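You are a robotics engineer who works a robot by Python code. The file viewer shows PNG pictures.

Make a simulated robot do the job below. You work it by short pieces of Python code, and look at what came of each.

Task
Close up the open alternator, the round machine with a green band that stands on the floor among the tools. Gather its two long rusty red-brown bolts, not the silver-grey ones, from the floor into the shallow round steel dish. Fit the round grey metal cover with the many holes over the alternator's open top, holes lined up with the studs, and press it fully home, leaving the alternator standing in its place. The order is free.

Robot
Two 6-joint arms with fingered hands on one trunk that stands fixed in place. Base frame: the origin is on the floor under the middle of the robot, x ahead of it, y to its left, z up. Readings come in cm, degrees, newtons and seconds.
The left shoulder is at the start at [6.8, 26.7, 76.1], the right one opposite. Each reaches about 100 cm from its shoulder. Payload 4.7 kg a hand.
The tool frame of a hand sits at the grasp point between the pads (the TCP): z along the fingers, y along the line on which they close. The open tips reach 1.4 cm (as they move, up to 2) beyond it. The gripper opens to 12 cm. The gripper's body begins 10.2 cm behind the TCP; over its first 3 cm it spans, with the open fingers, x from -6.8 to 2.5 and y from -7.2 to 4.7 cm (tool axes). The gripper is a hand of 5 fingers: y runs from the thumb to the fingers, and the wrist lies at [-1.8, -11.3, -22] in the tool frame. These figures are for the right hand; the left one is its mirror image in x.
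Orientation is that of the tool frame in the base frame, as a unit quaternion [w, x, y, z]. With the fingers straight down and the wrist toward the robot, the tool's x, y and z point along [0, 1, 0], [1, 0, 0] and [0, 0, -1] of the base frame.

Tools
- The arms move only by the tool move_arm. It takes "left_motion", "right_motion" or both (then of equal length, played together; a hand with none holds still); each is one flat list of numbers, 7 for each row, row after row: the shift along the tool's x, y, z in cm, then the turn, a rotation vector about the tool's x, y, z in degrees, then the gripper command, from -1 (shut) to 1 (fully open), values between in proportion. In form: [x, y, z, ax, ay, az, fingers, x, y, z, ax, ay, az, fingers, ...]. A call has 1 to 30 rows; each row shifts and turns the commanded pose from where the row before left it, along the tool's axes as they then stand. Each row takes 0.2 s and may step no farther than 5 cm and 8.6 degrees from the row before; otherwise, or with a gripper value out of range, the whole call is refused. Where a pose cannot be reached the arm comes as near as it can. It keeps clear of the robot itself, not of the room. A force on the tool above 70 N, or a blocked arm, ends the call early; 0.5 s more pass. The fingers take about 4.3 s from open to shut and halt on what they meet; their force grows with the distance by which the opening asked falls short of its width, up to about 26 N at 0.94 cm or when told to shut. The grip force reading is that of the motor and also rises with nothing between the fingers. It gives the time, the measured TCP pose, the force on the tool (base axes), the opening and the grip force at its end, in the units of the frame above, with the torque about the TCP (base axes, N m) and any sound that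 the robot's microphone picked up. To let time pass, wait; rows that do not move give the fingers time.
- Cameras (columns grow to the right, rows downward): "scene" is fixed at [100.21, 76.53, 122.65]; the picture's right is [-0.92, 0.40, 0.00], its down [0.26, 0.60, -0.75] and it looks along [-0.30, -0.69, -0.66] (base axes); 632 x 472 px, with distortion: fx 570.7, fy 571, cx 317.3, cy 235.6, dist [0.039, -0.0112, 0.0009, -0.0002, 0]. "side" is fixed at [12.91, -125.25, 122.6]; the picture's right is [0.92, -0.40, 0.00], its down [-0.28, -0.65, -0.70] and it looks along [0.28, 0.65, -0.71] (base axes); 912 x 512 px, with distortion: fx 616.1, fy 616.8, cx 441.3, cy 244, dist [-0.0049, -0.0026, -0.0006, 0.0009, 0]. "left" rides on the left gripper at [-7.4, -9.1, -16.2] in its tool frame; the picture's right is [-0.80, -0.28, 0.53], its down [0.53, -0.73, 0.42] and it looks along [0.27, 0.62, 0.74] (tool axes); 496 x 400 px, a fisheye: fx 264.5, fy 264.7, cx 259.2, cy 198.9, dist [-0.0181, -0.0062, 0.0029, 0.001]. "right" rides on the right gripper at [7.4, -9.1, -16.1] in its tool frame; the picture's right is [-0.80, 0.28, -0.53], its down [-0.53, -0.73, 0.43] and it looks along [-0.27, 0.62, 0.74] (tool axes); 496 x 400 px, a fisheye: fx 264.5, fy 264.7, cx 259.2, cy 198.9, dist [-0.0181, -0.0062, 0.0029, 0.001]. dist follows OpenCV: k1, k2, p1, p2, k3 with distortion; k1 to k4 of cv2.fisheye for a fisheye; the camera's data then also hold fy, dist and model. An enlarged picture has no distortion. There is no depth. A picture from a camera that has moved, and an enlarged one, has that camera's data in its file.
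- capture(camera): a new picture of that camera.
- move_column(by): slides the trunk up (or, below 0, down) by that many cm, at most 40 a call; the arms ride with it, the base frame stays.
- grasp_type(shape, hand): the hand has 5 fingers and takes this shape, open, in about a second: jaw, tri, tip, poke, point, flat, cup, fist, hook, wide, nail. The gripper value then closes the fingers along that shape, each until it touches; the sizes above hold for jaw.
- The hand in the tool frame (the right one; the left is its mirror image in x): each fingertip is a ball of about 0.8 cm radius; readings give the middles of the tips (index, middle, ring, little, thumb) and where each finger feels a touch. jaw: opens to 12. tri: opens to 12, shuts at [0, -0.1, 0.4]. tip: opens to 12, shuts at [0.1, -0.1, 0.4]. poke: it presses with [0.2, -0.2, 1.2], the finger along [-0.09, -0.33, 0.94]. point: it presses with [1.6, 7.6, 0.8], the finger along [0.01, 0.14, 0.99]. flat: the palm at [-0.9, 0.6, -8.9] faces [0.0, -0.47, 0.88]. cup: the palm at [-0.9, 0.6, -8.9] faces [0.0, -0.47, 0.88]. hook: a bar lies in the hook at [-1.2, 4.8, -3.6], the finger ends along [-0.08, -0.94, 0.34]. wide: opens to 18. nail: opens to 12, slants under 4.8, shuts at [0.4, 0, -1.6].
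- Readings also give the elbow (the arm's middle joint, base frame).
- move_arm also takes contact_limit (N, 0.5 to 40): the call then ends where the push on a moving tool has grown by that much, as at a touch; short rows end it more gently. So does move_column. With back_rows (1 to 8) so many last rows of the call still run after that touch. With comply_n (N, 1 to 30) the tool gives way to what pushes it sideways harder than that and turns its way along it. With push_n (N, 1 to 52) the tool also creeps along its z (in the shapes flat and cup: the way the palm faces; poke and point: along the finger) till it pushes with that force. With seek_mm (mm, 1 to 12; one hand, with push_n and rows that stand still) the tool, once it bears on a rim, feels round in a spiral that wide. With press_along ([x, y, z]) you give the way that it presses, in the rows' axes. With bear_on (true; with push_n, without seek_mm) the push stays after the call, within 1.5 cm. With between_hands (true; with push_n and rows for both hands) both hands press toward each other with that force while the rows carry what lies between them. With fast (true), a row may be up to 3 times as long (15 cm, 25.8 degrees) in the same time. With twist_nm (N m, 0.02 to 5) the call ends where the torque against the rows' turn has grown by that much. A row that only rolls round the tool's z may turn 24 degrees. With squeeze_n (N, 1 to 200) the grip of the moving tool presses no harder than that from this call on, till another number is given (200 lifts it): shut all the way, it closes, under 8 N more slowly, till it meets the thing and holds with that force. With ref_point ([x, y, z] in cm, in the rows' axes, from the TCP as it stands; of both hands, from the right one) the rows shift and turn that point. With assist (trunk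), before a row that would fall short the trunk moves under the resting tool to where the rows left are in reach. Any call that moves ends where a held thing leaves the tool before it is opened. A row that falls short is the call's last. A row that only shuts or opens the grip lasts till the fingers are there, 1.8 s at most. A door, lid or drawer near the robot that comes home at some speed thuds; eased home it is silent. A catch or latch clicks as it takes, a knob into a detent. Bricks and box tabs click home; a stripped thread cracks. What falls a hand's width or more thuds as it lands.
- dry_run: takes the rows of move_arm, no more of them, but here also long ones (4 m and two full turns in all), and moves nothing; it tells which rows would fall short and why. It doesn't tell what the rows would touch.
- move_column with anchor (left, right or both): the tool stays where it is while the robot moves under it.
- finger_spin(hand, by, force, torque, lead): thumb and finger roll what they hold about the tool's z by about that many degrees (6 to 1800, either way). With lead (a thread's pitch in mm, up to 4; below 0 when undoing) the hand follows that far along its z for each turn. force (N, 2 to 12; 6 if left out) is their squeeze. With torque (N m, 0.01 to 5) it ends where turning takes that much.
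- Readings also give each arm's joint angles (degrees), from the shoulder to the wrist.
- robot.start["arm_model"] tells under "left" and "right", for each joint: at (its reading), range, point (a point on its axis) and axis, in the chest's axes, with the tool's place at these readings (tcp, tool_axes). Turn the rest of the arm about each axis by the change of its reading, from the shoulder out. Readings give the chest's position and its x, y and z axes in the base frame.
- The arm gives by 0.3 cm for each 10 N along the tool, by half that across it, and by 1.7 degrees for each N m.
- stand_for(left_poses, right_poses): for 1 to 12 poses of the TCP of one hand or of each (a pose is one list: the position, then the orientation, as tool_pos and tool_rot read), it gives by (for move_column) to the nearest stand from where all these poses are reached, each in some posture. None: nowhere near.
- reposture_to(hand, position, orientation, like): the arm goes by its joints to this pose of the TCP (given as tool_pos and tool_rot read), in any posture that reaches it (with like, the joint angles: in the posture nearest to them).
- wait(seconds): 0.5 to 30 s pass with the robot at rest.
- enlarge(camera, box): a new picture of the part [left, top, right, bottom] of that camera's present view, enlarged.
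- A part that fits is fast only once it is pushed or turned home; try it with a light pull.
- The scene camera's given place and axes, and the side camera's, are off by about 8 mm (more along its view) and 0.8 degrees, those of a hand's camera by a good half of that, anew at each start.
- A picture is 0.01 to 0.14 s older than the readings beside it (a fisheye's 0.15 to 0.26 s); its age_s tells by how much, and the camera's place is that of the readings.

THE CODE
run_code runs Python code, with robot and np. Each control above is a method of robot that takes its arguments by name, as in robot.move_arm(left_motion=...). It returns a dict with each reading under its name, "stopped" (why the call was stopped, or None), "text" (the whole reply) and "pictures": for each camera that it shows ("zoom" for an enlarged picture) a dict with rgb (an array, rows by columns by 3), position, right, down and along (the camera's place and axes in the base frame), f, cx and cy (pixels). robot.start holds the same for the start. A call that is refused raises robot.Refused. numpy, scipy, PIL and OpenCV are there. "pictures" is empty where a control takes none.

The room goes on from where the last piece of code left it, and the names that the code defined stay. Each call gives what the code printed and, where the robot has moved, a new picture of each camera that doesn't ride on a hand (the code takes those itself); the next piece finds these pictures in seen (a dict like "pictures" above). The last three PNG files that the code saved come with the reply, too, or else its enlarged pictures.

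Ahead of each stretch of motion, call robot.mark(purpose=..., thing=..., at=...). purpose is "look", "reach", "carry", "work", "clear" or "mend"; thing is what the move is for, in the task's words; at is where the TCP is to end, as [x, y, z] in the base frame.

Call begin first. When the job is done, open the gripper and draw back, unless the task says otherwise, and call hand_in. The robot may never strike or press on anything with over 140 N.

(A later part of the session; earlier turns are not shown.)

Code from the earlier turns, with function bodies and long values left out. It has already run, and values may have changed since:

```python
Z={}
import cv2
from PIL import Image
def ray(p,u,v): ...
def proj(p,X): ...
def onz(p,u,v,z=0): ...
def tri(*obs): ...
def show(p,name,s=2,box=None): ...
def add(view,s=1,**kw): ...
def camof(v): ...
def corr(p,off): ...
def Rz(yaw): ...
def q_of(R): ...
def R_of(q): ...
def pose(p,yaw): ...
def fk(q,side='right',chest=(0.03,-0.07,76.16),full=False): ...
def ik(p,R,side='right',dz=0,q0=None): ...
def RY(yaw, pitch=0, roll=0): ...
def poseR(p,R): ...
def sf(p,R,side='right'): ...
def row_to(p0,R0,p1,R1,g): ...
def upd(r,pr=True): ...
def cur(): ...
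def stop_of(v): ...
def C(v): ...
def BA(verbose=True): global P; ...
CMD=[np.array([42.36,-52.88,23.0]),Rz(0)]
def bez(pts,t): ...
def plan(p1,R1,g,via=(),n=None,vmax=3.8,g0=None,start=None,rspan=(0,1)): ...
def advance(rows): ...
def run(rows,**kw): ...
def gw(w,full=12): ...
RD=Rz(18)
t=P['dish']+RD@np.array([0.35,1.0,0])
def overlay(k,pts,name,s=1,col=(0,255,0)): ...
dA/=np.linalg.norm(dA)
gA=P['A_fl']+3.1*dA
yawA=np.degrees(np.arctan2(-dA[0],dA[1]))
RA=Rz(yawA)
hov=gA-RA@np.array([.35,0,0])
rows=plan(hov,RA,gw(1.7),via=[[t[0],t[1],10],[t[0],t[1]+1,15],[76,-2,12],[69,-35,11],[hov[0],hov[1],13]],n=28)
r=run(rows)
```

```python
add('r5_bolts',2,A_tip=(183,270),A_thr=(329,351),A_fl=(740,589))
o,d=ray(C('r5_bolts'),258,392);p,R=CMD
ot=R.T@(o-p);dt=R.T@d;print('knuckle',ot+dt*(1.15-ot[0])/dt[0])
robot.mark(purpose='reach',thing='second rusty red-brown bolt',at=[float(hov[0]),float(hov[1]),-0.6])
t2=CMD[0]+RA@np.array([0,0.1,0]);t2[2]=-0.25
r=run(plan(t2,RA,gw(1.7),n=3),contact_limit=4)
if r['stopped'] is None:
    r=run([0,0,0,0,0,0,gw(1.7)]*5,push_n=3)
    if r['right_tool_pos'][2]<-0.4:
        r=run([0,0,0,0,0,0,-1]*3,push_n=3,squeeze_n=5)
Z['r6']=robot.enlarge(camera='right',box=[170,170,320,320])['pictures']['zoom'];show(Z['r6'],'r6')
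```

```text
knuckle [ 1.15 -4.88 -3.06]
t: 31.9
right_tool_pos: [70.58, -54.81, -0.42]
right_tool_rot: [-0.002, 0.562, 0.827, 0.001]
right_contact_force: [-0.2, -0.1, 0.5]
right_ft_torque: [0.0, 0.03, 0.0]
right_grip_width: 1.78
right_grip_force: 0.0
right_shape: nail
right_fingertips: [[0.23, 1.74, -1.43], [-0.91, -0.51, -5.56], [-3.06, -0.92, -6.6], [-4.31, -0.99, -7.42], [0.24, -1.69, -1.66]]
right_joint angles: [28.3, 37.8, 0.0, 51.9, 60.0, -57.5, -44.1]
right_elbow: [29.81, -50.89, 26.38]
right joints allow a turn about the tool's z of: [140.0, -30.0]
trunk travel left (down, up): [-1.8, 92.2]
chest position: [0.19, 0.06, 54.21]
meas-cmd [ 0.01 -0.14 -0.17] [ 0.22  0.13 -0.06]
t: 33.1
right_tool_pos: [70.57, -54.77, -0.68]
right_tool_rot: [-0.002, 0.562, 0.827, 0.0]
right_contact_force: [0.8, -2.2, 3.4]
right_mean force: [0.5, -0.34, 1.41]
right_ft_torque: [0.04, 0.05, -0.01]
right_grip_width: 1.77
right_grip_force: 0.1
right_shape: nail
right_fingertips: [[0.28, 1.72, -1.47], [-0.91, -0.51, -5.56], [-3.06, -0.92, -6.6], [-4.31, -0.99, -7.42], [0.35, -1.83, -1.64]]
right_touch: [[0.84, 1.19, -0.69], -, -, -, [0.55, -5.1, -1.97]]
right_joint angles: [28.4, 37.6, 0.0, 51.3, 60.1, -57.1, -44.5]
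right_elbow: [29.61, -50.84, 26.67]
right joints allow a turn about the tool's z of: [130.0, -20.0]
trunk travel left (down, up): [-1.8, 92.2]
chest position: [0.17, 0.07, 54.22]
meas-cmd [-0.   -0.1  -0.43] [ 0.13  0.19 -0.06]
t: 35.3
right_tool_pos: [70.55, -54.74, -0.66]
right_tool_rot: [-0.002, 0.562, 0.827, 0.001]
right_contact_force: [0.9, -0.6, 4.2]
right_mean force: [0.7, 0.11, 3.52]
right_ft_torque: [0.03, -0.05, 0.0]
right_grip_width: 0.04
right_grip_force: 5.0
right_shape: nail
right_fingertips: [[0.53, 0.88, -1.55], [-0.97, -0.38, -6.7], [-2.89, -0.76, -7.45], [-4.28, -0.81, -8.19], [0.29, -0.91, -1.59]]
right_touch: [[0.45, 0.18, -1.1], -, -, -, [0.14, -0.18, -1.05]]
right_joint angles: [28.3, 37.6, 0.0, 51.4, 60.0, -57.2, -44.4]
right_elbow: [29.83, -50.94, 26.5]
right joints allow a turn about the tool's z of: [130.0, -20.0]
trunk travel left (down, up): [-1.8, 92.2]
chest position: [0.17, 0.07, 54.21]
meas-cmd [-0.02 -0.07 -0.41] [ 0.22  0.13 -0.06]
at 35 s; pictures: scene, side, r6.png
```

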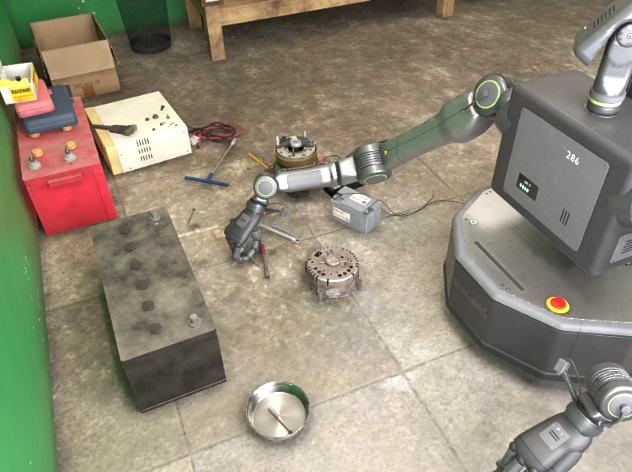

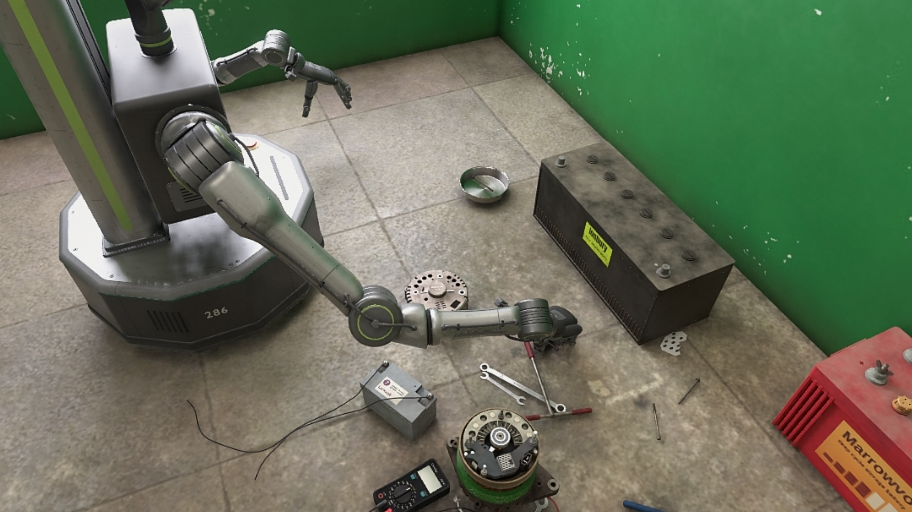

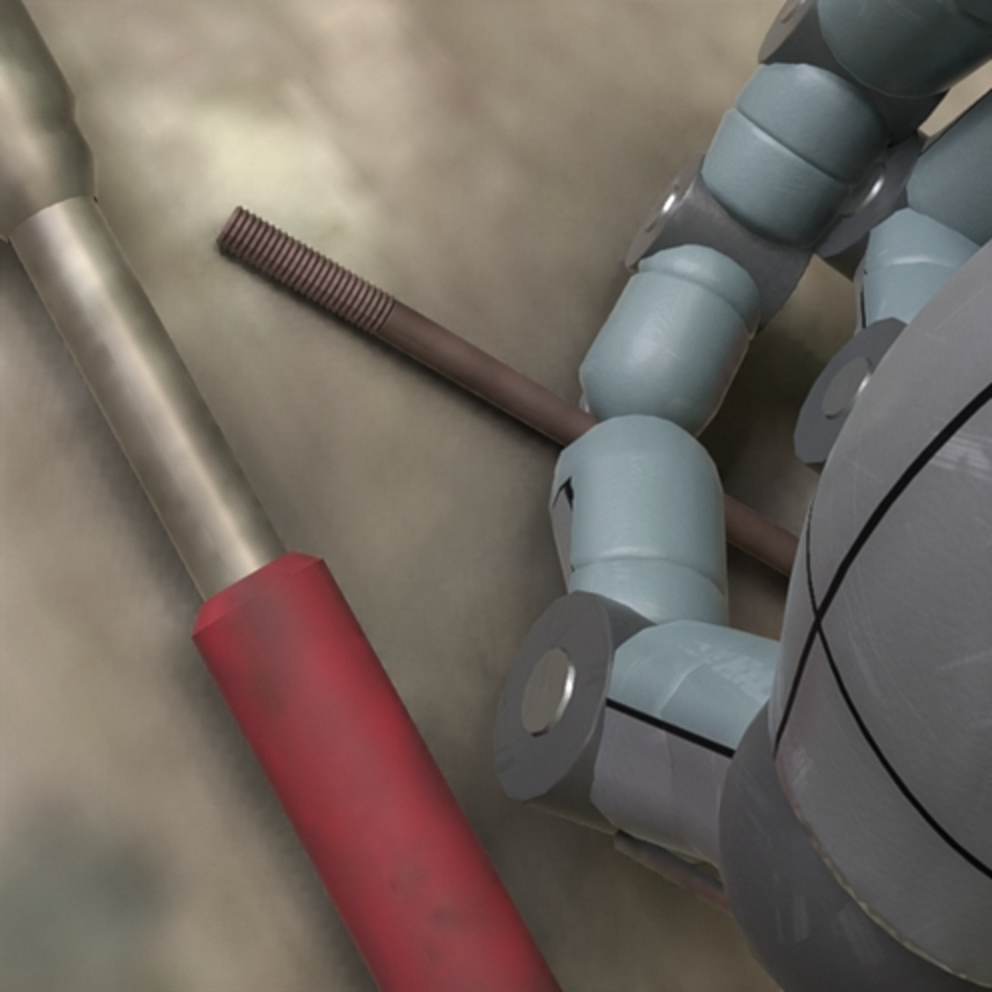

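```python
CMD[0][2]=-0.7
robot.mark(purpose='carry',thing='second rusty red-brown bolt to the steel dish',at=[80.6,0.6,1.3])
r=run([0,0,-0.8,0,0,0,-1]*5)
Z['r6']=robot.enlarge(camera='right',box=[170,170,320,320])['pictures']['zoom'];show(Z['r6'],'r6',1.3)
Z['scene_d2']=robot.enlarge(camera='scene',box=[235,370,325,450])['pictures']['zoom'];overlay('scene_d2',[P['dish']],'o')
```

```text
t: 36.8
right_tool_pos: [70.5, -54.8, 3.33]
right_tool_rot: [-0.002, 0.562, 0.827, 0.0]
right_contact_force: [-0.3, 0.2, 0.1]
right_ft_torque: [-0.02, -0.01, 0.0]
right_grip_width: 0.0
right_grip_force: 5.2
right_shape: nail
right_fingertips: [[0.54, 0.74, -1.48], [-1.03, -0.26, -6.86], [-3.03, -0.51, -7.62], [-4.39, -0.69, -8.31], [0.29, -0.91, -1.59]]
right_touch: [[0.21, 0.08, -1.06], -, -, -, [0.28, -0.17, -0.98]]
right_joint angles: [27.5, 39.8, 0.0, 58.5, 59.1, -61.2, -38.8]
right_elbow: [28.94, -52.22, 27.22]
right joints allow a turn about the tool's z of: [140.0, -30.0]
trunk travel left (down, up): [-1.8, 92.2]
chest position: [0.18, 0.06, 54.21]
meas-cmd [-0.07 -0.13  0.03] [ 0.13  0.19 -0.06]
at 37 s; pictures: scene, side, r6.png, o.png
```

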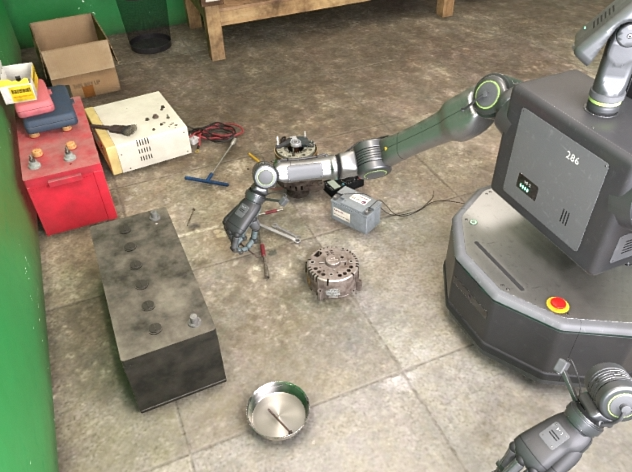

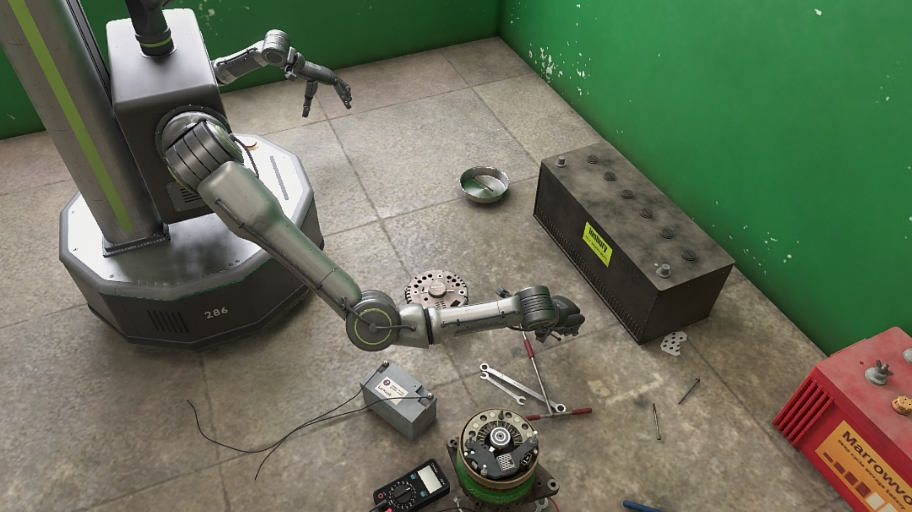

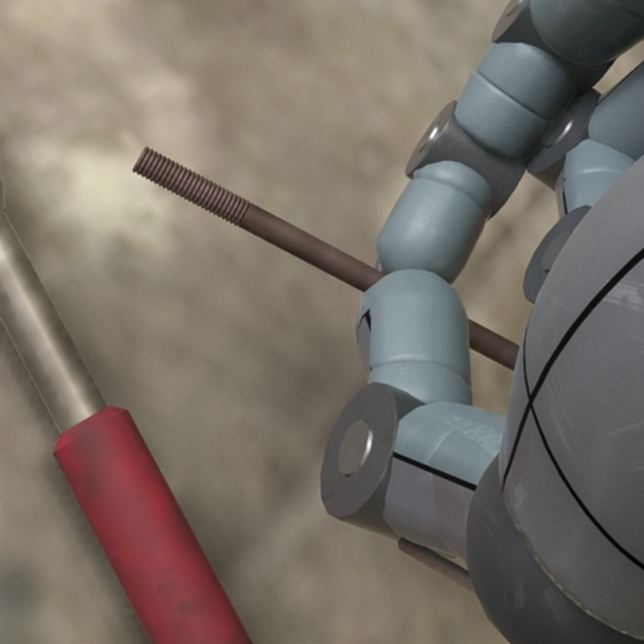

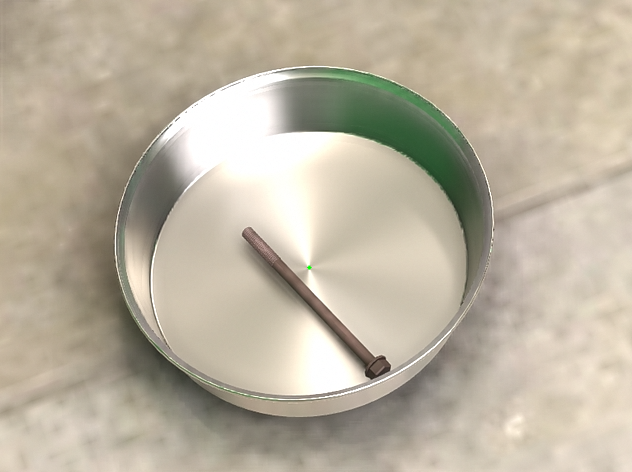

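```python
print([RD.T@(onz(C('scene_d2'),u,v,z)-P['dish']) for u,v,z in [(247,231,1.5),(376,365,1.8)]])
t=P['dish']+RD@np.array([-1.15,-0.6,0]);t[2]=2.2
rows=plan(t,RD,-1,via=[[70.5,-54.5,14],[70,-20,12],[77,-1,12],[t[0],t[1]+1,14],[t[0],t[1],9]],n=28)
robot.mark(purpose='carry',thing='second rusty red-brown bolt to the steel dish',at=[float(t[0]),float(t[1]),1.3])
r=run(rows)
if r['stopped'] is None:
    r=run([0,0,0.3,0,0,0,-1]*3,contact_limit=3)
Z['r7']=robot.capture(camera='right')['pictures']['right'];show(Z['r7'],'r4')
show(robot.enlarge(camera='scene',box=[225,355,335,450])['pictures']['zoom'],'sd',1.3)
```

```text
[array([-2.77,  0.96, -0.34]), array([ 5.46,  0.93, -0.64])]
t: 42.7
right_tool_pos: [80.72, 0.71, 1.93]
right_tool_rot: [-0.001, 0.588, 0.809, -0.002]
right_contact_force: [0.3, 1.0, -1.0]
right_ft_torque: [-0.01, 0.0, 0.01]
right_grip_width: 0.0
right_grip_force: 5.1
right_shape: nail
right_fingertips: [[0.54, 0.74, -1.48], [-1.03, -0.26, -6.86], [-3.03, -0.51, -7.62], [-4.39, -0.69, -8.31], [0.29, -0.91, -1.59]]
right_touch: [[0.21, 0.17, -0.96], -, -, -, [0.24, -0.27, -1.01]]
right_joint angles: [48.4, -8.9, 0.0, 44.9, -1.7, -53.4, 1.6]
right_elbow: [39.4, -15.33, 27.37]
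right joints allow a turn about the tool's z of: [50.0, -40.0]
trunk travel left (down, up): [-1.8, 92.2]
chest position: [0.17, 0.11, 54.1]
meas-cmd [ 0.16 -0.01 -0.27] [-0.12  0.23 -0.02]
t: 43.8
right_tool_pos: [80.58, 0.59, 1.07]
right_tool_rot: [-0.001, 0.588, 0.809, -0.002]
right_contact_force: [0.0, -0.6, -0.5]
right_ft_torque: [0.02, 0.06, -0.04]
right_grip_width: 0.0
right_grip_force: 4.9
right_shape: nail
right_fingertips: [[0.54, 0.74, -1.48], [-1.03, -0.26, -6.86], [-3.03, -0.51, -7.62], [-4.39, -0.69, -8.31], [0.29, -0.91, -1.59]]
right_touch: [[0.18, 0.16, -0.99], -, -, -, [0.24, -0.23, -0.98]]
right_joint angles: [48.6, -8.9, 0.0, 43.1, -1.7, -51.7, 1.7]
right_elbow: [39.8, -15.35, 27.44]
right joints allow a turn about the tool's z of: [40.0, -30.0]
trunk travel left (down, up): [-1.8, 92.2]
chest position: [0.17, 0.11, 54.1]
meas-cmd [ 0.02 -0.13 -0.23] [-0.12  0.23 -0.02]
at 44 s; pictures: scene, side, r4.png, sd.png
```

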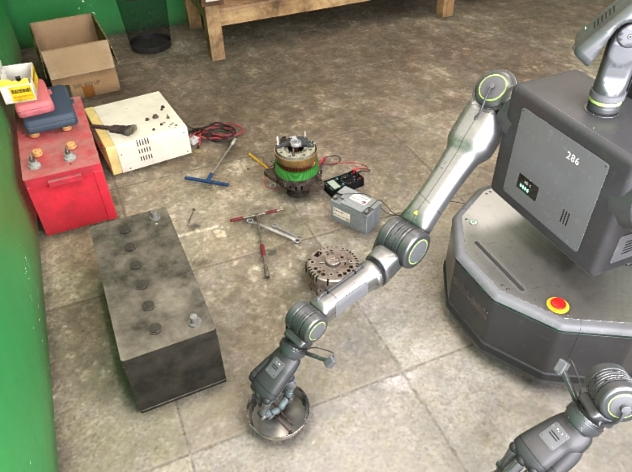

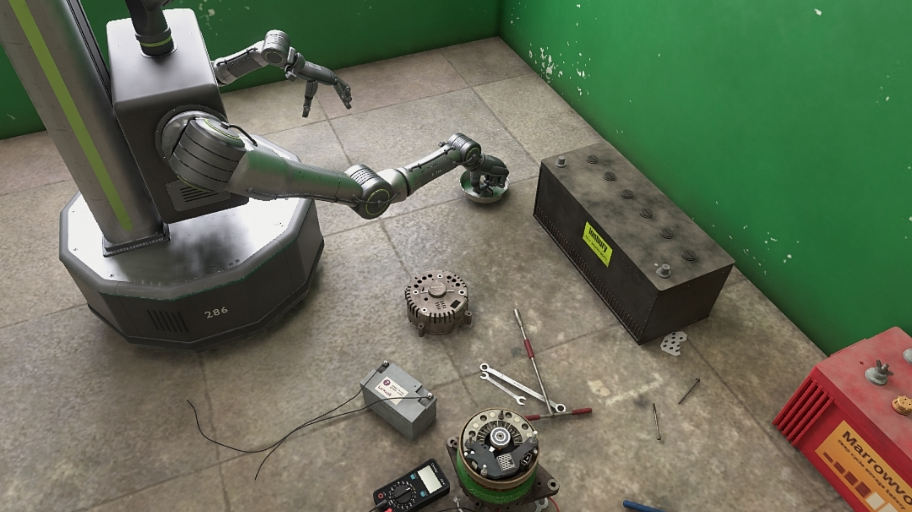

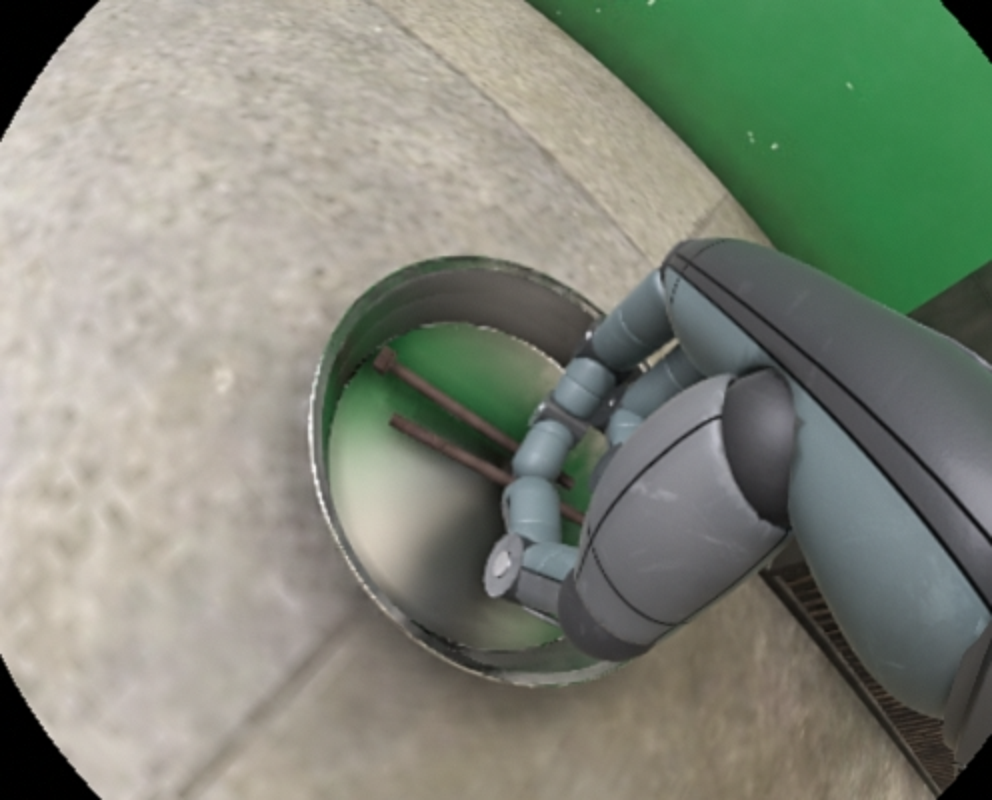

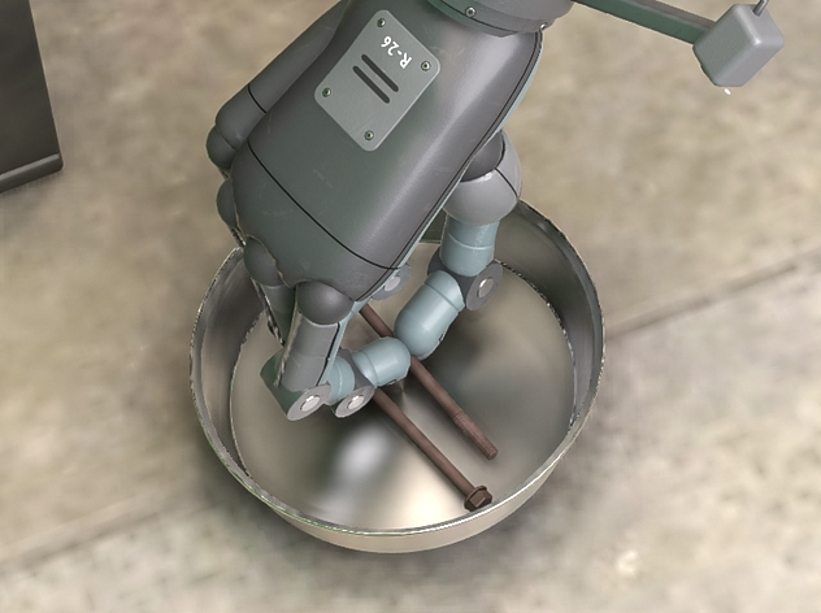

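```python
BA()
q0=[20,30,0,80,20,-50,10]
for dz in (-4,-8,-12):
  for yaw in (-10,-20,-30):
    print(dz,yaw)
    for n,p in [('cov',[49.9,-34.3,3]),('covup',[49.9,-34.3,26]),('altup',[42.8,-80.4,28]),('alt',[42.8,-80.4,15])]:
        q,e,el=ik(np.array(p),RY(yaw),dz=dz,q0=q0);print('   ',n,q.round(0),e,el.round(0),round(np.hypot(*el[:2])))
```

```text
scene [-0.37 -0.11  0.33  0.34 -0.73  0.6 ] [0.36 0.35 0.41 0.12 0.12 0.12]
side [ 0.04 -0.36 -0.95 -0.16 -0.4  -0.07] [0.3  0.29 0.35 0.11 0.11 0.13]
right [-0.14  0.38  0.41 -0.03  0.08 -0.28] [0.14 0.14 0.17 0.11 0.11 0.13]
left [-0.14 -0.08  0.16  0.05 -0.19 -0.12] [0.25 0.24 0.38 0.22 0.22 0.24]
l0 [-0.02 -0.01  0.01  0.   -0.01 -0.01] [0.1  0.1  0.1  0.06 0.06 0.06]
r0 [ 0.01  0.03 -0.01 -0.01  0.04  0.02] [0.08 0.07 0.08 0.05 0.05 0.04]
r1 [-0.02 -0.04  0.04  0.02 -0.03 -0.03] [0.07 0.06 0.06 0.05 0.05 0.04]
r2 [-0.01  0.06 -0.01 -0.01 -0.   -0.  ] [0.08 0.09 0.09 0.06 0.06 0.06]
r5 [ 0.  0. -0. -0.  0.  0.] [0.08 0.08 0.09 0.06 0.06 0.06]
A_fl [ 71.48 -57.25   0.55] [0.17 0.17 0.05]
A_thr [ 69.19 -51.47   0.36] [0.17 0.17 0.04]
A_tip [ 68.45 -49.6    0.27] [0.17 0.17 0.04]
B_fl [ 74.74 -48.99   0.56] [0.17 0.17 0.04]
B_thr [ 72.49 -54.87   0.39] [0.17 0.17 0.04]
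a_1 [ 45.32 -76.6   21.59] [0.18 0.17 0.09]
a_2 [ 37.78 -79.12  21.57] [0.19 0.18 0.1 ]
a_3 [ 37.66 -85.1   21.57] [0.19 0.18 0.1 ]
a_big [ 48.22 -83.64  22.94] [0.18 0.18 0.09]
a_top [ 42.8  -80.95  21.02] [0.18 0.18 0.09]
c_1 [ 52.39 -30.51   7.49] [0.17 0.17 0.07]
c_2 [ 44.84 -33.03   7.54] [0.17 0.18 0.08]
c_3 [ 44.72 -39.03   7.54] [0.17 0.17 0.07]
c_big [ 55.31 -37.51   7.5 ] [0.17 0.17 0.06]
c_e1 [ 44.25 -28.13   3.72] [0.18 0.18 0.08]
c_e2 [ 43.16 -40.44   3.68] [0.18 0.18 0.1 ]
c_e3 [ 55.48 -41.55   3.67] [0.17 0.17 0.08]
c_h [ 46.42 -35.93   7.33] [0.17 0.17 0.07]
c_top [ 49.86 -34.81   8.75] [0.17 0.17 0.07]
dish [80.76  2.01  1.17] [0.2 0.2 0.1]
rms 0.4626314948577648 []
-4 -10
    cov [ -5.   8.   0.  92.   2. -51.  11.] 0.0 [  6. -33.  30.] 33
    covup [  1.  17.   0. 127.   8. -91.  18.] 0.0 [ 11. -39.  31.] 41
    altup [-16.  74.   0.  77.  87. -35. -13.] 0.0 [  3. -68.  61.] 68
    alt [ -6.  58.   0.  60.  84. -36. -31.] 0.0 [  6. -63.  50.] 63
-4 -20
    cov [ -5.   6.   0.  92.  -8. -53.  24.] 0.0 [  6. -31.  30.] 32
    covup [  1.  13.   0. 127.  -2. -94.  23.] 0.0 [ 11. -36.  31.] 38
    altup [-17.  74.   0.  82.  71. -35.  10.] 0.0 [  2. -68.  61.] 68
    alt [ -8.  58.   0.  65.  69. -33.  -8.] 0.0 [  5. -63.  49.] 63
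-4 -30
    cov [ -5.   3.   0.  92. -17. -56.  35.] 0.0 [  7. -29.  29.] 30
    covup [  2.   9.   0. 127. -11. -97.  28.] 0.0 [ 12. -33.  30.] 35
    altup [-17.  74.   0.  85.  57. -38.  31.] 0.0 [  2. -68.  61.] 68
    alt [ -9.  57.   0.  69.  53. -35.  15.] 0.0 [  5. -63.  49.] 63
-8 -10
    cov [ -6.   9.   0. 100.   2. -58.  12.] 0.0 [  6. -33.  26.] 34
    covup [  4.  20.   0. 131.  10. -98.  21.] 0.0 [ 13. -41.  28.] 43
    altup [-20.  80.   0.  81.  91. -34. -10.] 0.0 [  3. -69.  61.] 69
    alt [ -9.  63.   0.  67.  83. -36. -24.] 0.0 [  5. -65.  49.] 65
-8 -20
    cov [ -6.   6.   0. 100.  -7. -60.  23.] 0.0 [  6. -31.  26.] 32
    covup [   5.   15.    0.  132.    1. -102.   25.] 0.0 [ 14. -38.  27.] 40
    altup [-21.  81.   0.  85.  75. -33.  14.] 0.0 [  2. -69.  62.] 69
    alt [-11.  62.   0.  71.  68. -35.  -1.] 0.0 [  4. -65.  48.] 65
-8 -30
    cov [ -5.   4.   0.  99. -16. -63.  33.] 0.0 [  6. -29.  25.] 30
    covup [   6.   11.    0.  131.   -9. -105.   29.] 0.0 [ 15. -34.  27.] 37
    altup [-21.  81.   0.  88.  61. -37.  36.] 0.0 [  2. -69.  62.] 69
    alt [-11.  62.   0.  75.  53. -37.  21.] 0.0 [  4. -64.  48.] 64
-12 -10
    cov [ -6.  10.   0. 106.   3. -64.  12.] 0.0 [  6. -34.  22.] 35
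    covup [   8.   23.    0.  135.   13. -105.   25.] 0.0 [ 16. -43.  26.] 46
    altup [-24.  88.   0.  83.  98. -30.  -9.] 0.0 [  3. -69.  63.] 69
    alt [-12.  68.   0.  72.  84. -36. -18.] 0.0 [  4. -66.  48.] 66
-12 -20
    cov [ -5.   7.   0. 107.  -6. -67.  22.] 0.0 [  6. -32.  22.] 33
    covup [   9.   18.    0.  136.    3. -110.   28.] 0.0 [ 17. -40.  25.] 43
    altup [-26.  89.   0.  87.  81. -29.  17.] 0.0 [  3. -69.  63.] 69
    alt [-14.  67.   0.  76.  69. -35.   4.] 0.0 [  3. -66.  48.] 66
-12 -30
    cov [ -5.   4.   0. 106. -14. -70.  31.] 0.0 [  7. -30.  22.] 31
    covup [  10.   13.    0.  135.   -7. -113.   30.] 0.0 [ 18. -36.  24.] 40
    altup [-26.  89.   0.  91.  65. -33.  40.] 0.0 [  3. -69.  63.] 69
    alt [-14.  67.   0.  80.  54. -38.  26.] 0.0 [  3. -66.  48.] 66
at 44 s; pictures: none, as the robot has not moved
```

```python
robot.mark(purpose='clear',thing='second rusty red-brown bolt in the steel dish',at=[float(t[0]),float(t[1]),19.3])
r=run([0,0,0,0,0,0,gw(1.3)])
upd(robot.move_column(by=18),False);CMD[0][2]+=18
RC=Rz(-20);cc=np.array([49.86,-34.83,0])
hov=cc+RC@np.array([0.7,0,0]);hov[2]=12
robot.mark(purpose='reach',thing='round grey metal cover',at=[float(hov[0]),float(hov[1]),3.5])
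upd(robot.grasp_type(shape='wide',hand='right'))
rows=plan(hov,RC,1,via=[[66,-5,20],[hov[0]+1,hov[1]+2,20]],n=20)
d=robot.dry_run(right_motion=rows+[0,0,9,0,0,0,1]);print(d['text'])
Z['scene_d2']=robot.enlarge(camera='scene',box=[235,370,325,450])['pictures']['zoom']
if 'every row is in reach' in d['text']:
    run(rows,squeeze_n=200)
    Z['r8']=robot.capture(camera='right')['pictures']['right'];show(Z['r8'],'r8')
    Z['scene_d2']=robot.enlarge(camera='scene',box=[235,370,325,450])['pictures']['zoom'];overlay('scene_d2',[P['dish']],'o')
```

```text
t: 45.6
right_tool_pos: [80.57, 0.57, 1.06]
right_tool_rot: [-0.001, 0.588, 0.809, -0.002]
right_contact_force: [0.1, 0.4, 0.6]
right_mean force: [-0.18, -0.25, -0.13]
right_ft_torque: [-0.02, 0.0, 0.03]
right_grip_width: 1.3
right_grip_force: 0.1
right_shape: nail
right_fingertips: [[0.37, 1.49, -1.5], [-0.99, -0.55, -5.68], [-2.93, -0.86, -6.74], [-4.36, -0.93, -7.64], [0.26, -1.55, -1.71]]
right_joint angles: [48.5, -8.9, 0.0, 43.1, -1.7, -51.7, 1.7]
right_elbow: [39.68, -15.2, 27.58]
right joints allow a turn about the tool's z of: [40.0, -30.0]
trunk travel left (down, up): [-1.8, 92.2]
chest position: [0.17, 0.11, 54.1]
meas-cmd [ 0.01 -0.15 -0.24] [-0.12  0.23 -0.02]
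t: 49.3
right_tool_pos: [80.6, 0.71, 19.17]
right_tool_rot: [0.0, 0.588, 0.809, -0.001]
right_contact_force: [0.0, 0.1, -0.3]
right_ft_torque: [0.02, -0.04, 0.02]
right_grip_width: 17.26
right_grip_force: 0.0
right_shape: wide
right_fingertips: [[0.45, 9.56, -1.8], [-1.33, 9.53, -1.57], [-3.34, 8.8, -1.67], [-5.73, 8.28, -3.52], [-0.11, -9.82, -1.77]]
right_joint angles: [48.4, -8.9, 0.0, 43.3, -1.7, -51.7, 1.5]
right_elbow: [39.52, -15.23, 45.65]
trunk travel left (down, up): [-19.8, 74.2]
chest position: [0.22, 0.09, 72.09]
right hand would fall short: row 5, 6, 7, 8, 9, 10, 11, 12, 13, 14, 15, 16, 17, 18, 19, 20, 21 (row 5: the arm would meet the robot's body; short by 0.3 cm and 0.0 degrees; the last pose is in reach with the trunk moved by 5.0 cm; with assist the robot looks for a place from which the rows are in reach)
right fingertips at the last pose, as now bent (base frame): [[59.3, -37.1, 4.7], [58.5, -38.7, 4.6], [57.3, -40.4, 4.6], [56.2, -42.5, 6.7], [40.8, -31.0, 4.7]]
at 49 s; pictures: scene, side, 126_zoom.png
```

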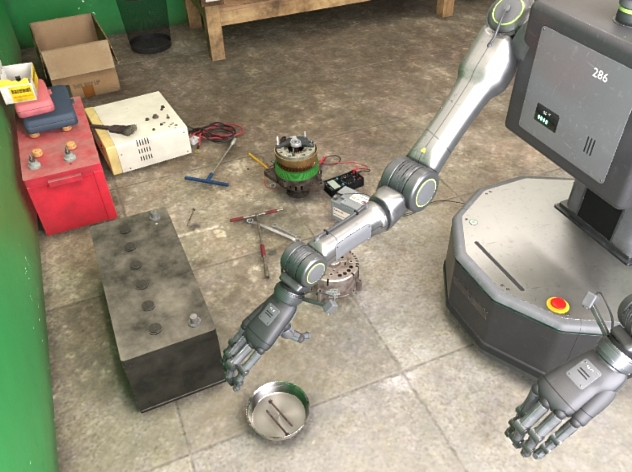

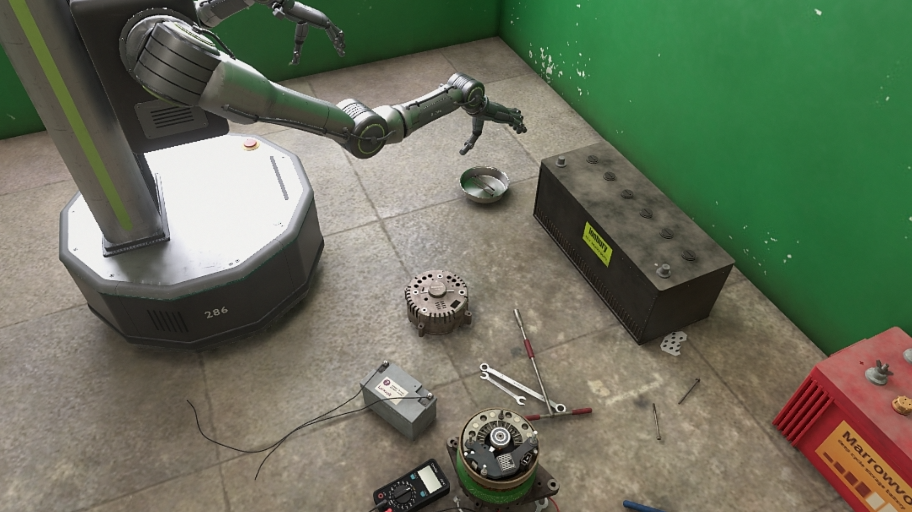

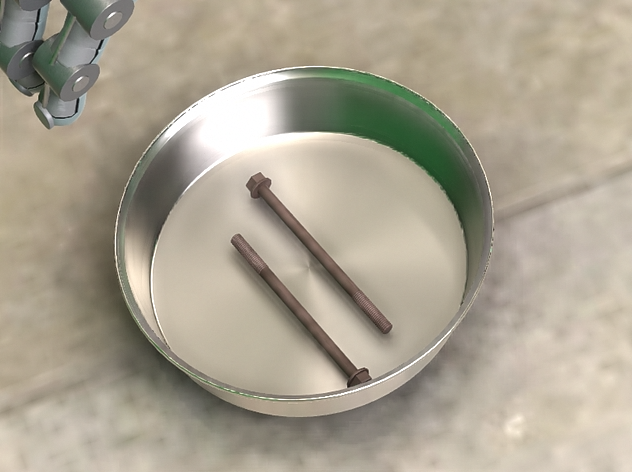

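```python
ac=np.array([42.8,-80.95,0])
def chain(ps,g=1):
    p,R=CMD;out=[]
    for p1,R1 in ps:
        out+=row_to(p,R,p1,R1,g);p,R=np.array(p1,float),R1
    return [float(v) for v in out]
for yaw in (-20,-10,0):
    R_=Rz(yaw);h=cc+R_@np.array([0.7,0,0]);a=ac+R_@np.array([0.7,0,0]);ez=np.array([0,0,1.])
    rows=plan(h+12*ez,R_,1,via=[[72,-8,20],[62,-30,20],[h[0]+1,h[1],18]],n=20,rspan=(0.3,1))
    extra=[]
    p=h+12*ez
    for p1 in (h+7*ez,h+5*ez,h+3*ez,h+2*ez,h+22*ez,a+28*ez,a+15*ez):
        extra+=row_to(p,R_,p1,R_,1);p=p1
    print(yaw,robot.dry_run(right_motion=rows+[float(v) for v in extra])['text'])
print(plan.way)
```

```text
-20 right hand would fall short: row 12, 13, 14, 15, 16, 17, 18, 19, 20, 21, 22, 23, 24, 25, 26 (row 12: the arm would meet the robot's body; short by 3.3 cm and 4.0 degrees; another posture of the arm reaches the last pose; with assist the robot looks for a place from which the rows are in reach)
right fingertips at the last pose, as now bent (base frame): [[52.3, -83.2, 16.7], [51.5, -84.8, 16.6], [50.2, -86.5, 16.6], [49.1, -88.6, 18.7], [33.7, -77.1, 16.7]]
-10 right hand would fall short: row 12, 13, 14, 15, 16, 17, 18, 19, 20, 21, 22, 23, 24, 25 (row 12: the arm would meet the robot's body; short by 0.3 cm and 0.0 degrees; another posture of the arm reaches the last pose; with assist the robot looks for a place from which the rows are in reach)
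right fingertips at the last pose, as now bent (base frame): [[52.5, -81.5, 16.7], [52.0, -83.2, 16.6], [51.1, -85.1, 16.6], [50.4, -87.4, 18.7], [33.2, -78.7, 16.7]]
0 every row is in reach
right fingertips at the last pose, as now bent (base frame): [[52.5, -79.8, 16.7], [52.3, -81.6, 16.6], [51.7, -83.6, 16.6], [51.4, -86.0, 18.7], [33.0, -80.4, 16.7]]
[[ 80.31   0.46  19.32]
 [ 79.61  -0.29  19.37]
 [ 78.56  -1.52  19.45]
 [ 77.24  -3.2   19.52]
 [ 75.7   -5.27  19.59]
 [ 73.98  -7.67  19.64]
 [ 72.13 -10.34  19.66]
 [ 70.14 -13.19  19.63]
 [ 68.05 -16.14  19.55]
 [ 65.87 -19.12  19.4 ]
 [ 63.61 -22.04  19.16]
 [ 61.32 -24.81  18.83]
 [ 59.01 -27.36  18.36]
 [ 56.74 -29.6   17.73]
 [ 54.59 -31.45  16.9 ]
 [ 52.68 -32.82  15.85]
 [ 51.18 -33.67  14.59]
 [ 50.29 -34.04  13.31]
 [ 49.93 -34.12  12.35]
 [ 49.86 -34.13  12.  ]]
at 49 s; pictures: scene, side
```

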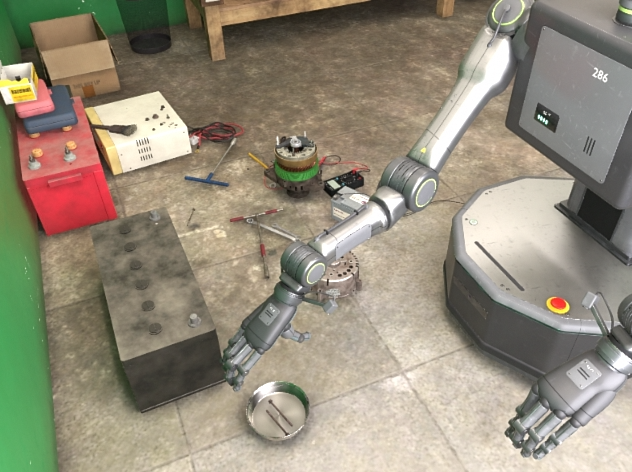

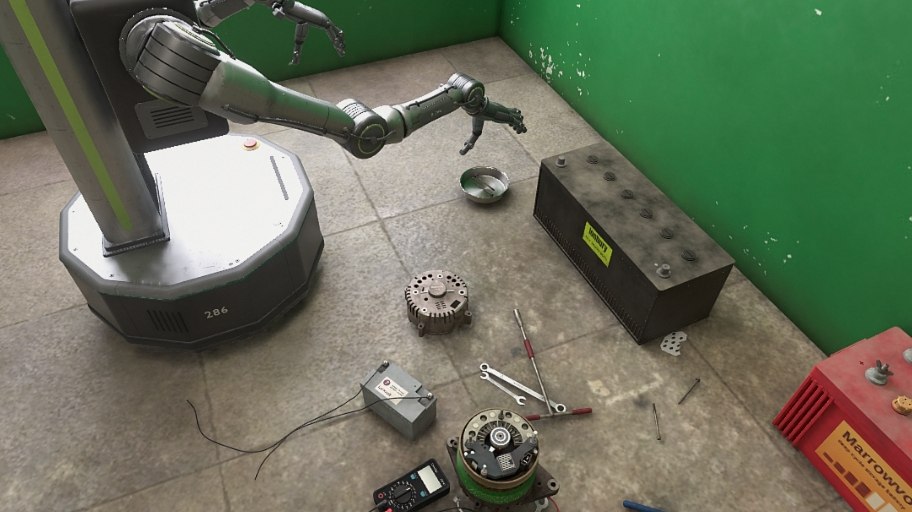

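```python
RC=Rz(0);hov=cc+RC@np.array([0.7,0,0])+12*ez
rows=plan(hov,RC,1,via=[[72,-8,20],[62,-30,20],[hov[0]+1,hov[1],18]],n=20,rspan=(0.3,1))
robot.mark(purpose='reach',thing='round grey metal cover',at=[float(hov[0]),float(hov[1]),3.2])
run(rows,squeeze_n=200)
Z['r8']=robot.capture(camera='right')['pictures']['right'];show(Z['r8'],'r8')
Z['r8_cov']=robot.enlarge(camera='right',box=[150,170,330,370])['pictures']['zoom'];overlay('r8_cov',[P[n] for n in P if n[0]=='c'],'o',2)
print({n:(proj(C('r8_cov'),P[n])[0]*2+.5).round(0) for n in P if n[0]=='c'})
```

```text
t: 53.8
right_tool_pos: [49.89, -34.17, 11.89]
right_tool_rot: [-0.002, 0.707, 0.707, 0.0]
right_contact_force: [0.8, -0.6, 0.1]
right_ft_torque: [-0.01, 0.01, -0.01]
right_grip_width: 17.97
right_grip_force: 0.0
right_shape: wide
right_fingertips: [[0.78, 9.83, -1.96], [-1.32, 9.81, -1.9], [-3.3, 9.89, -2.28], [-5.39, 9.15, -4.26], [-0.02, -10.0, -1.85]]
right_joint angles: [-5.7, 13.6, 0.0, 107.3, 12.5, -64.3, 2.6]
right_elbow: [5.57, -36.32, 30.65]
right joints allow a turn about the tool's z of: [10.0, -130.0]
trunk travel left (down, up): [-19.8, 74.2]
chest position: [0.14, 0.0, 72.26]
meas-cmd [ 0.03 -0.04 -0.11] [0.16 0.16 0.  ]
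{'c_1': array([392., 200.]), 'c_2': array([343., 596.]), 'c_3': array([607., 730.]), 'c_big': array([675., 252.]), 'c_e1': array([ 40., 539.]), 'c_e2': array([545., 832.]), 'c_e3': array([710., 360.]), 'c_h': array([501., 577.]), 'c_top': array([544., 380.])}
at 54 s; pictures: scene, side, r8.png, o.png
```

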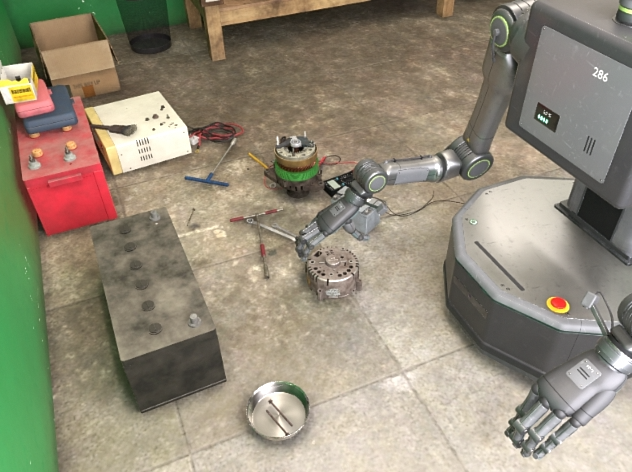

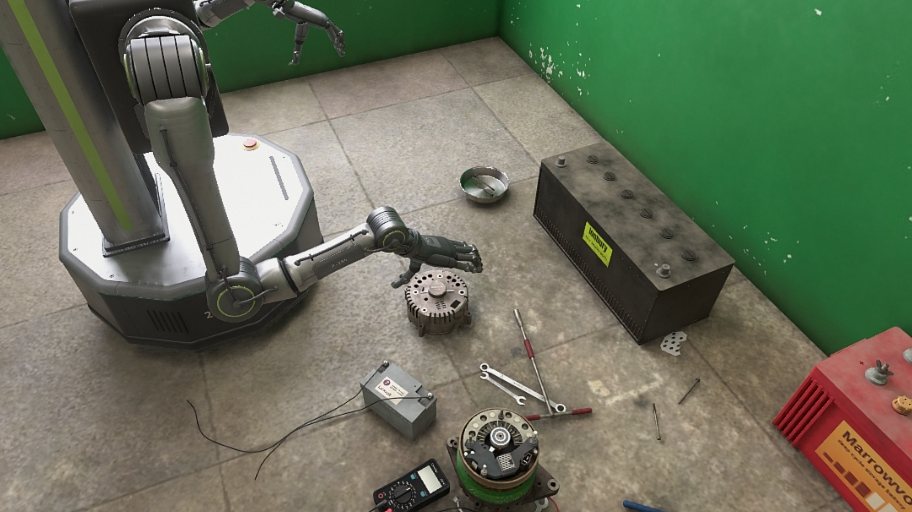

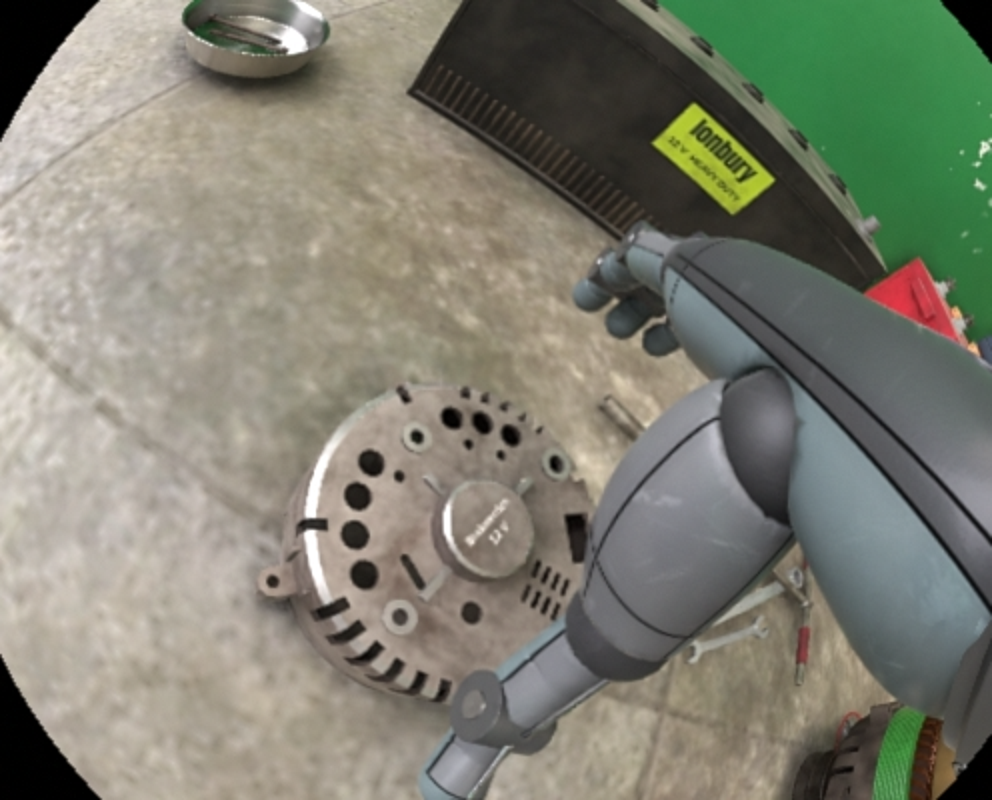

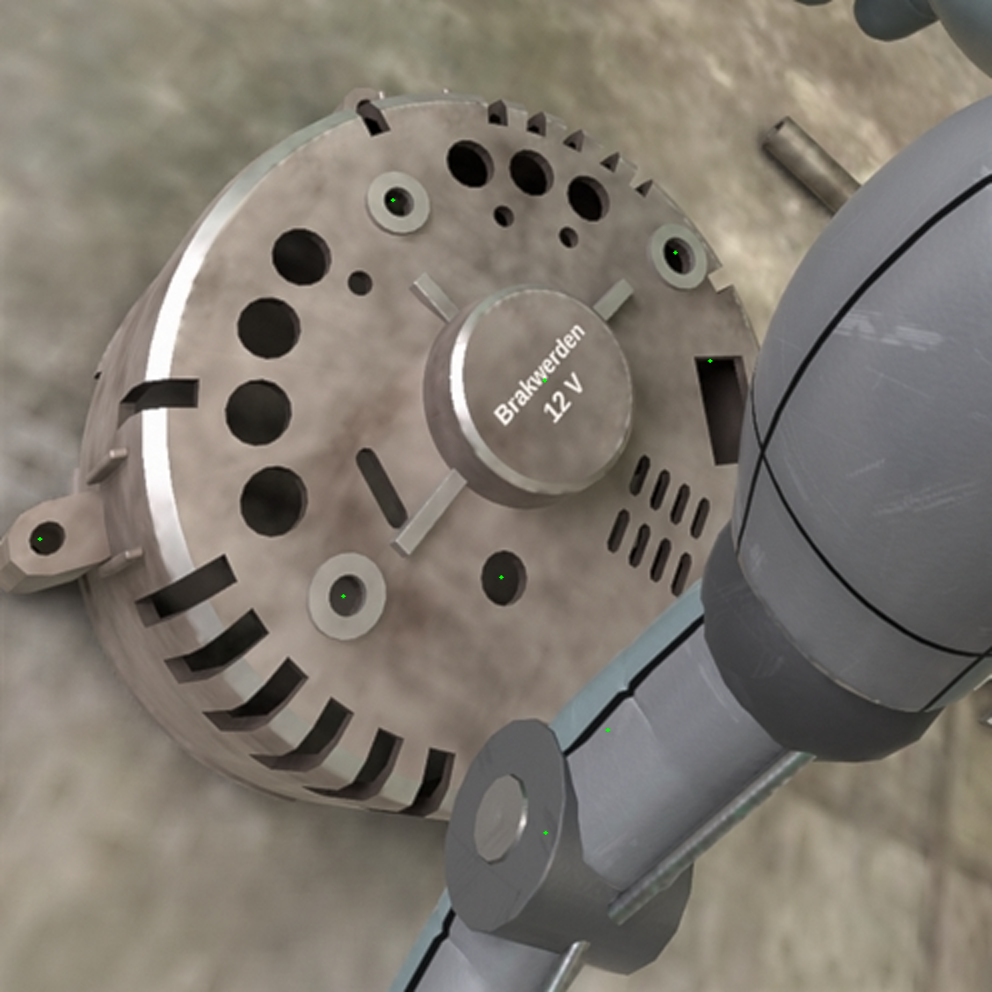

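```python
add('r8_cov',2,c_1=(398,202),c_2=(347,596),c_big=(678,256),c_e1=(47,538),c_h=(503.5,577.5),c_s1=(360,283),c_s2=(503.5,216),c_s3=(568.5,237),c_v1=(273.5,501),c_v2=(258.5,412),c_v3=(268.5,327),c_v4=(301,257),c_v5=(470,164),c_v6=(531,172.5),c_v7=(588,198.5))
add('r1_cov',2,c_s1=(440,292),c_s2=(640.5,270),c_s3=(720.5,301),c_v1=(286.5,437),c_v2=(287,367.5),c_v3=(318,307),c_v4=(373.5,259.5),c_v5=(611,221),c_v6=(689.5,242),c_v7=(758,274))
add('r0_cov',2,c_s1=(440,321),c_s2=(604,276.5),c_s3=(672,296),c_v1=(323,464.5),c_v2=(322,404.5),c_v3=(344,348),c_v4=(387,300),c_v5=(579.5,235),c_v6=(645,243.5),c_v7=(704.5,266))
add('side_cov',1,c_s1=(426.5,116.5),c_s2=(521,131),c_s3=(548,156.5),c_v1=(327.5,157),c_v2=(347,130.5),c_v3=(375.5,109.5),c_v4=(411.5,95.5),c_v5=(525.5,104.5),c_v6=(556,124),c_v7=(578.5,149))
add('scene_cov',1,c_s1=(341.5,226),c_s2=(251.5,214.5),c_s3=(226,193),c_v1=(431,189.5),c_v2=(415.5,212.5),c_v3=(389.5,231.5),c_v4=(357,245),c_v5=(248,238),c_v6=(219,221.5),c_v7=(198,200))
BA()
def circ(c,r,z,n=72): 
    a=np.linspace(0,2*np.pi,n,endpoint=False);return list(np.c_[c[0]+r*np.cos(a),c[1]+r*np.sin(a),np.full(n,z)])
overlay('scene_alt',circ(P['a_top'],7.1,12.8)+circ(P['a_top'],6.7,17.3),'o1',2,(255,0,0))
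Z['side_h']=robot.enlarge(camera='side',box=[380,225,500,340])['pictures']['zoom'];overlay('side_h',circ(P['c_top'],7.2,0)+circ(P['c_top'],7.2,6.9),'o2')
Z['scene_h']=robot.enlarge(camera='scene',box=[280,195,385,310])['pictures']['zoom'];overlay('scene_h',circ(P['c_top'],7.2,0)+circ(P['c_top'],7.2,6.9),'o3',1.6)
```

```text
scene [-0.35 -0.05  0.43  0.36 -0.75  0.63] [0.35 0.33 0.38 0.11 0.12 0.11]
side [ 0.03 -0.36 -0.92 -0.17 -0.39 -0.08] [0.28 0.28 0.33 0.11 0.1  0.12]
right [-0.15  0.37  0.4  -0.02  0.09 -0.31] [0.14 0.14 0.16 0.11 0.1  0.12]
left [-0.14 -0.08  0.14  0.06 -0.18 -0.12] [0.25 0.24 0.38 0.22 0.22 0.24]
l0 [-0.02 -0.01  0.01  0.   -0.01 -0.01] [0.1  0.1  0.1  0.06 0.06 0.06]
r0 [ 0.01  0.04  0.02 -0.02  0.05  0.05] [0.07 0.07 0.07 0.05 0.05 0.04]
r1 [-0.02 -0.04  0.08  0.01 -0.01  0.  ] [0.06 0.06 0.06 0.05 0.05 0.04]
r2 [ 0.02  0.06 -0.   -0.01  0.   -0.01] [0.08 0.08 0.09 0.06 0.06 0.06]
r5 [ 0.02  0.02  0.   -0.    0.    0.  ] [0.08 0.08 0.09 0.06 0.06 0.06]
r8 [-0.06 -0.04 -0.07  0.03 -0.04 -0.06] [0.06 0.06 0.06 0.06 0.06 0.05]
A_fl [ 71.49 -57.27   0.55] [0.17 0.17 0.04]
A_thr [ 69.19 -51.49   0.36] [0.17 0.17 0.04]
A_tip [ 68.45 -49.63   0.27] [0.17 0.17 0.04]
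B_fl [ 74.74 -49.01   0.56] [0.17 0.17 0.04]
B_thr [ 72.49 -54.89   0.39] [0.17 0.17 0.04]
a_1 [ 45.33 -76.6   21.58] [0.18 0.17 0.08]
a_2 [ 37.79 -79.13  21.56] [0.18 0.18 0.09]
a_3 [ 37.67 -85.11  21.57] [0.19 0.18 0.1 ]
a_big [ 48.22 -83.64  22.94] [0.18 0.17 0.09]
a_top [ 42.8  -80.96  21.02] [0.18 0.17 0.09]
c_1 [ 52.4  -30.54   7.48] [0.17 0.17 0.07]
c_2 [ 44.85 -33.04   7.51] [0.17 0.17 0.07]
c_3 [ 44.73 -39.05   7.53] [0.17 0.17 0.07]
c_big [ 55.31 -37.53   7.48] [0.17 0.17 0.06]
c_e1 [ 44.27 -28.16   3.7 ] [0.17 0.18 0.08]
c_e2 [ 43.17 -40.46   3.67] [0.17 0.17 0.09]
c_e3 [ 55.49 -41.58   3.67] [0.17 0.17 0.08]
c_h [ 46.43 -35.95   7.31] [0.17 0.17 0.07]
c_s1 [ 50.37 -30.65   7.28] [0.17 0.17 0.07]
c_s2 [ 53.66 -32.93   7.28] [0.17 0.17 0.06]
c_s3 [ 54.13 -34.64   7.28] [0.17 0.17 0.06]
c_top [ 49.87 -34.84   8.73] [0.17 0.17 0.07]
c_v1 [ 45.79 -31.1    7.28] [0.17 0.17 0.07]
c_v2 [ 47.07 -30.07   7.3 ] [0.17 0.17 0.07]
c_v3 [ 48.59 -29.45   7.29] [0.17 0.17 0.07]
c_v4 [ 50.24 -29.32   7.27] [0.17 0.17 0.07]
c_v5 [ 54.41 -31.66   7.28] [0.17 0.17 0.06]
c_v6 [ 55.14 -33.13   7.26] [0.17 0.17 0.06]
c_v7 [ 55.44 -34.76   7.26] [0.17 0.17 0.06]
dish [80.76  1.97  1.16] [0.19 0.2  0.1 ]
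rms 0.41095128607992015 []
at 54 s; pictures: o1.png, o2.png, o3.png
```

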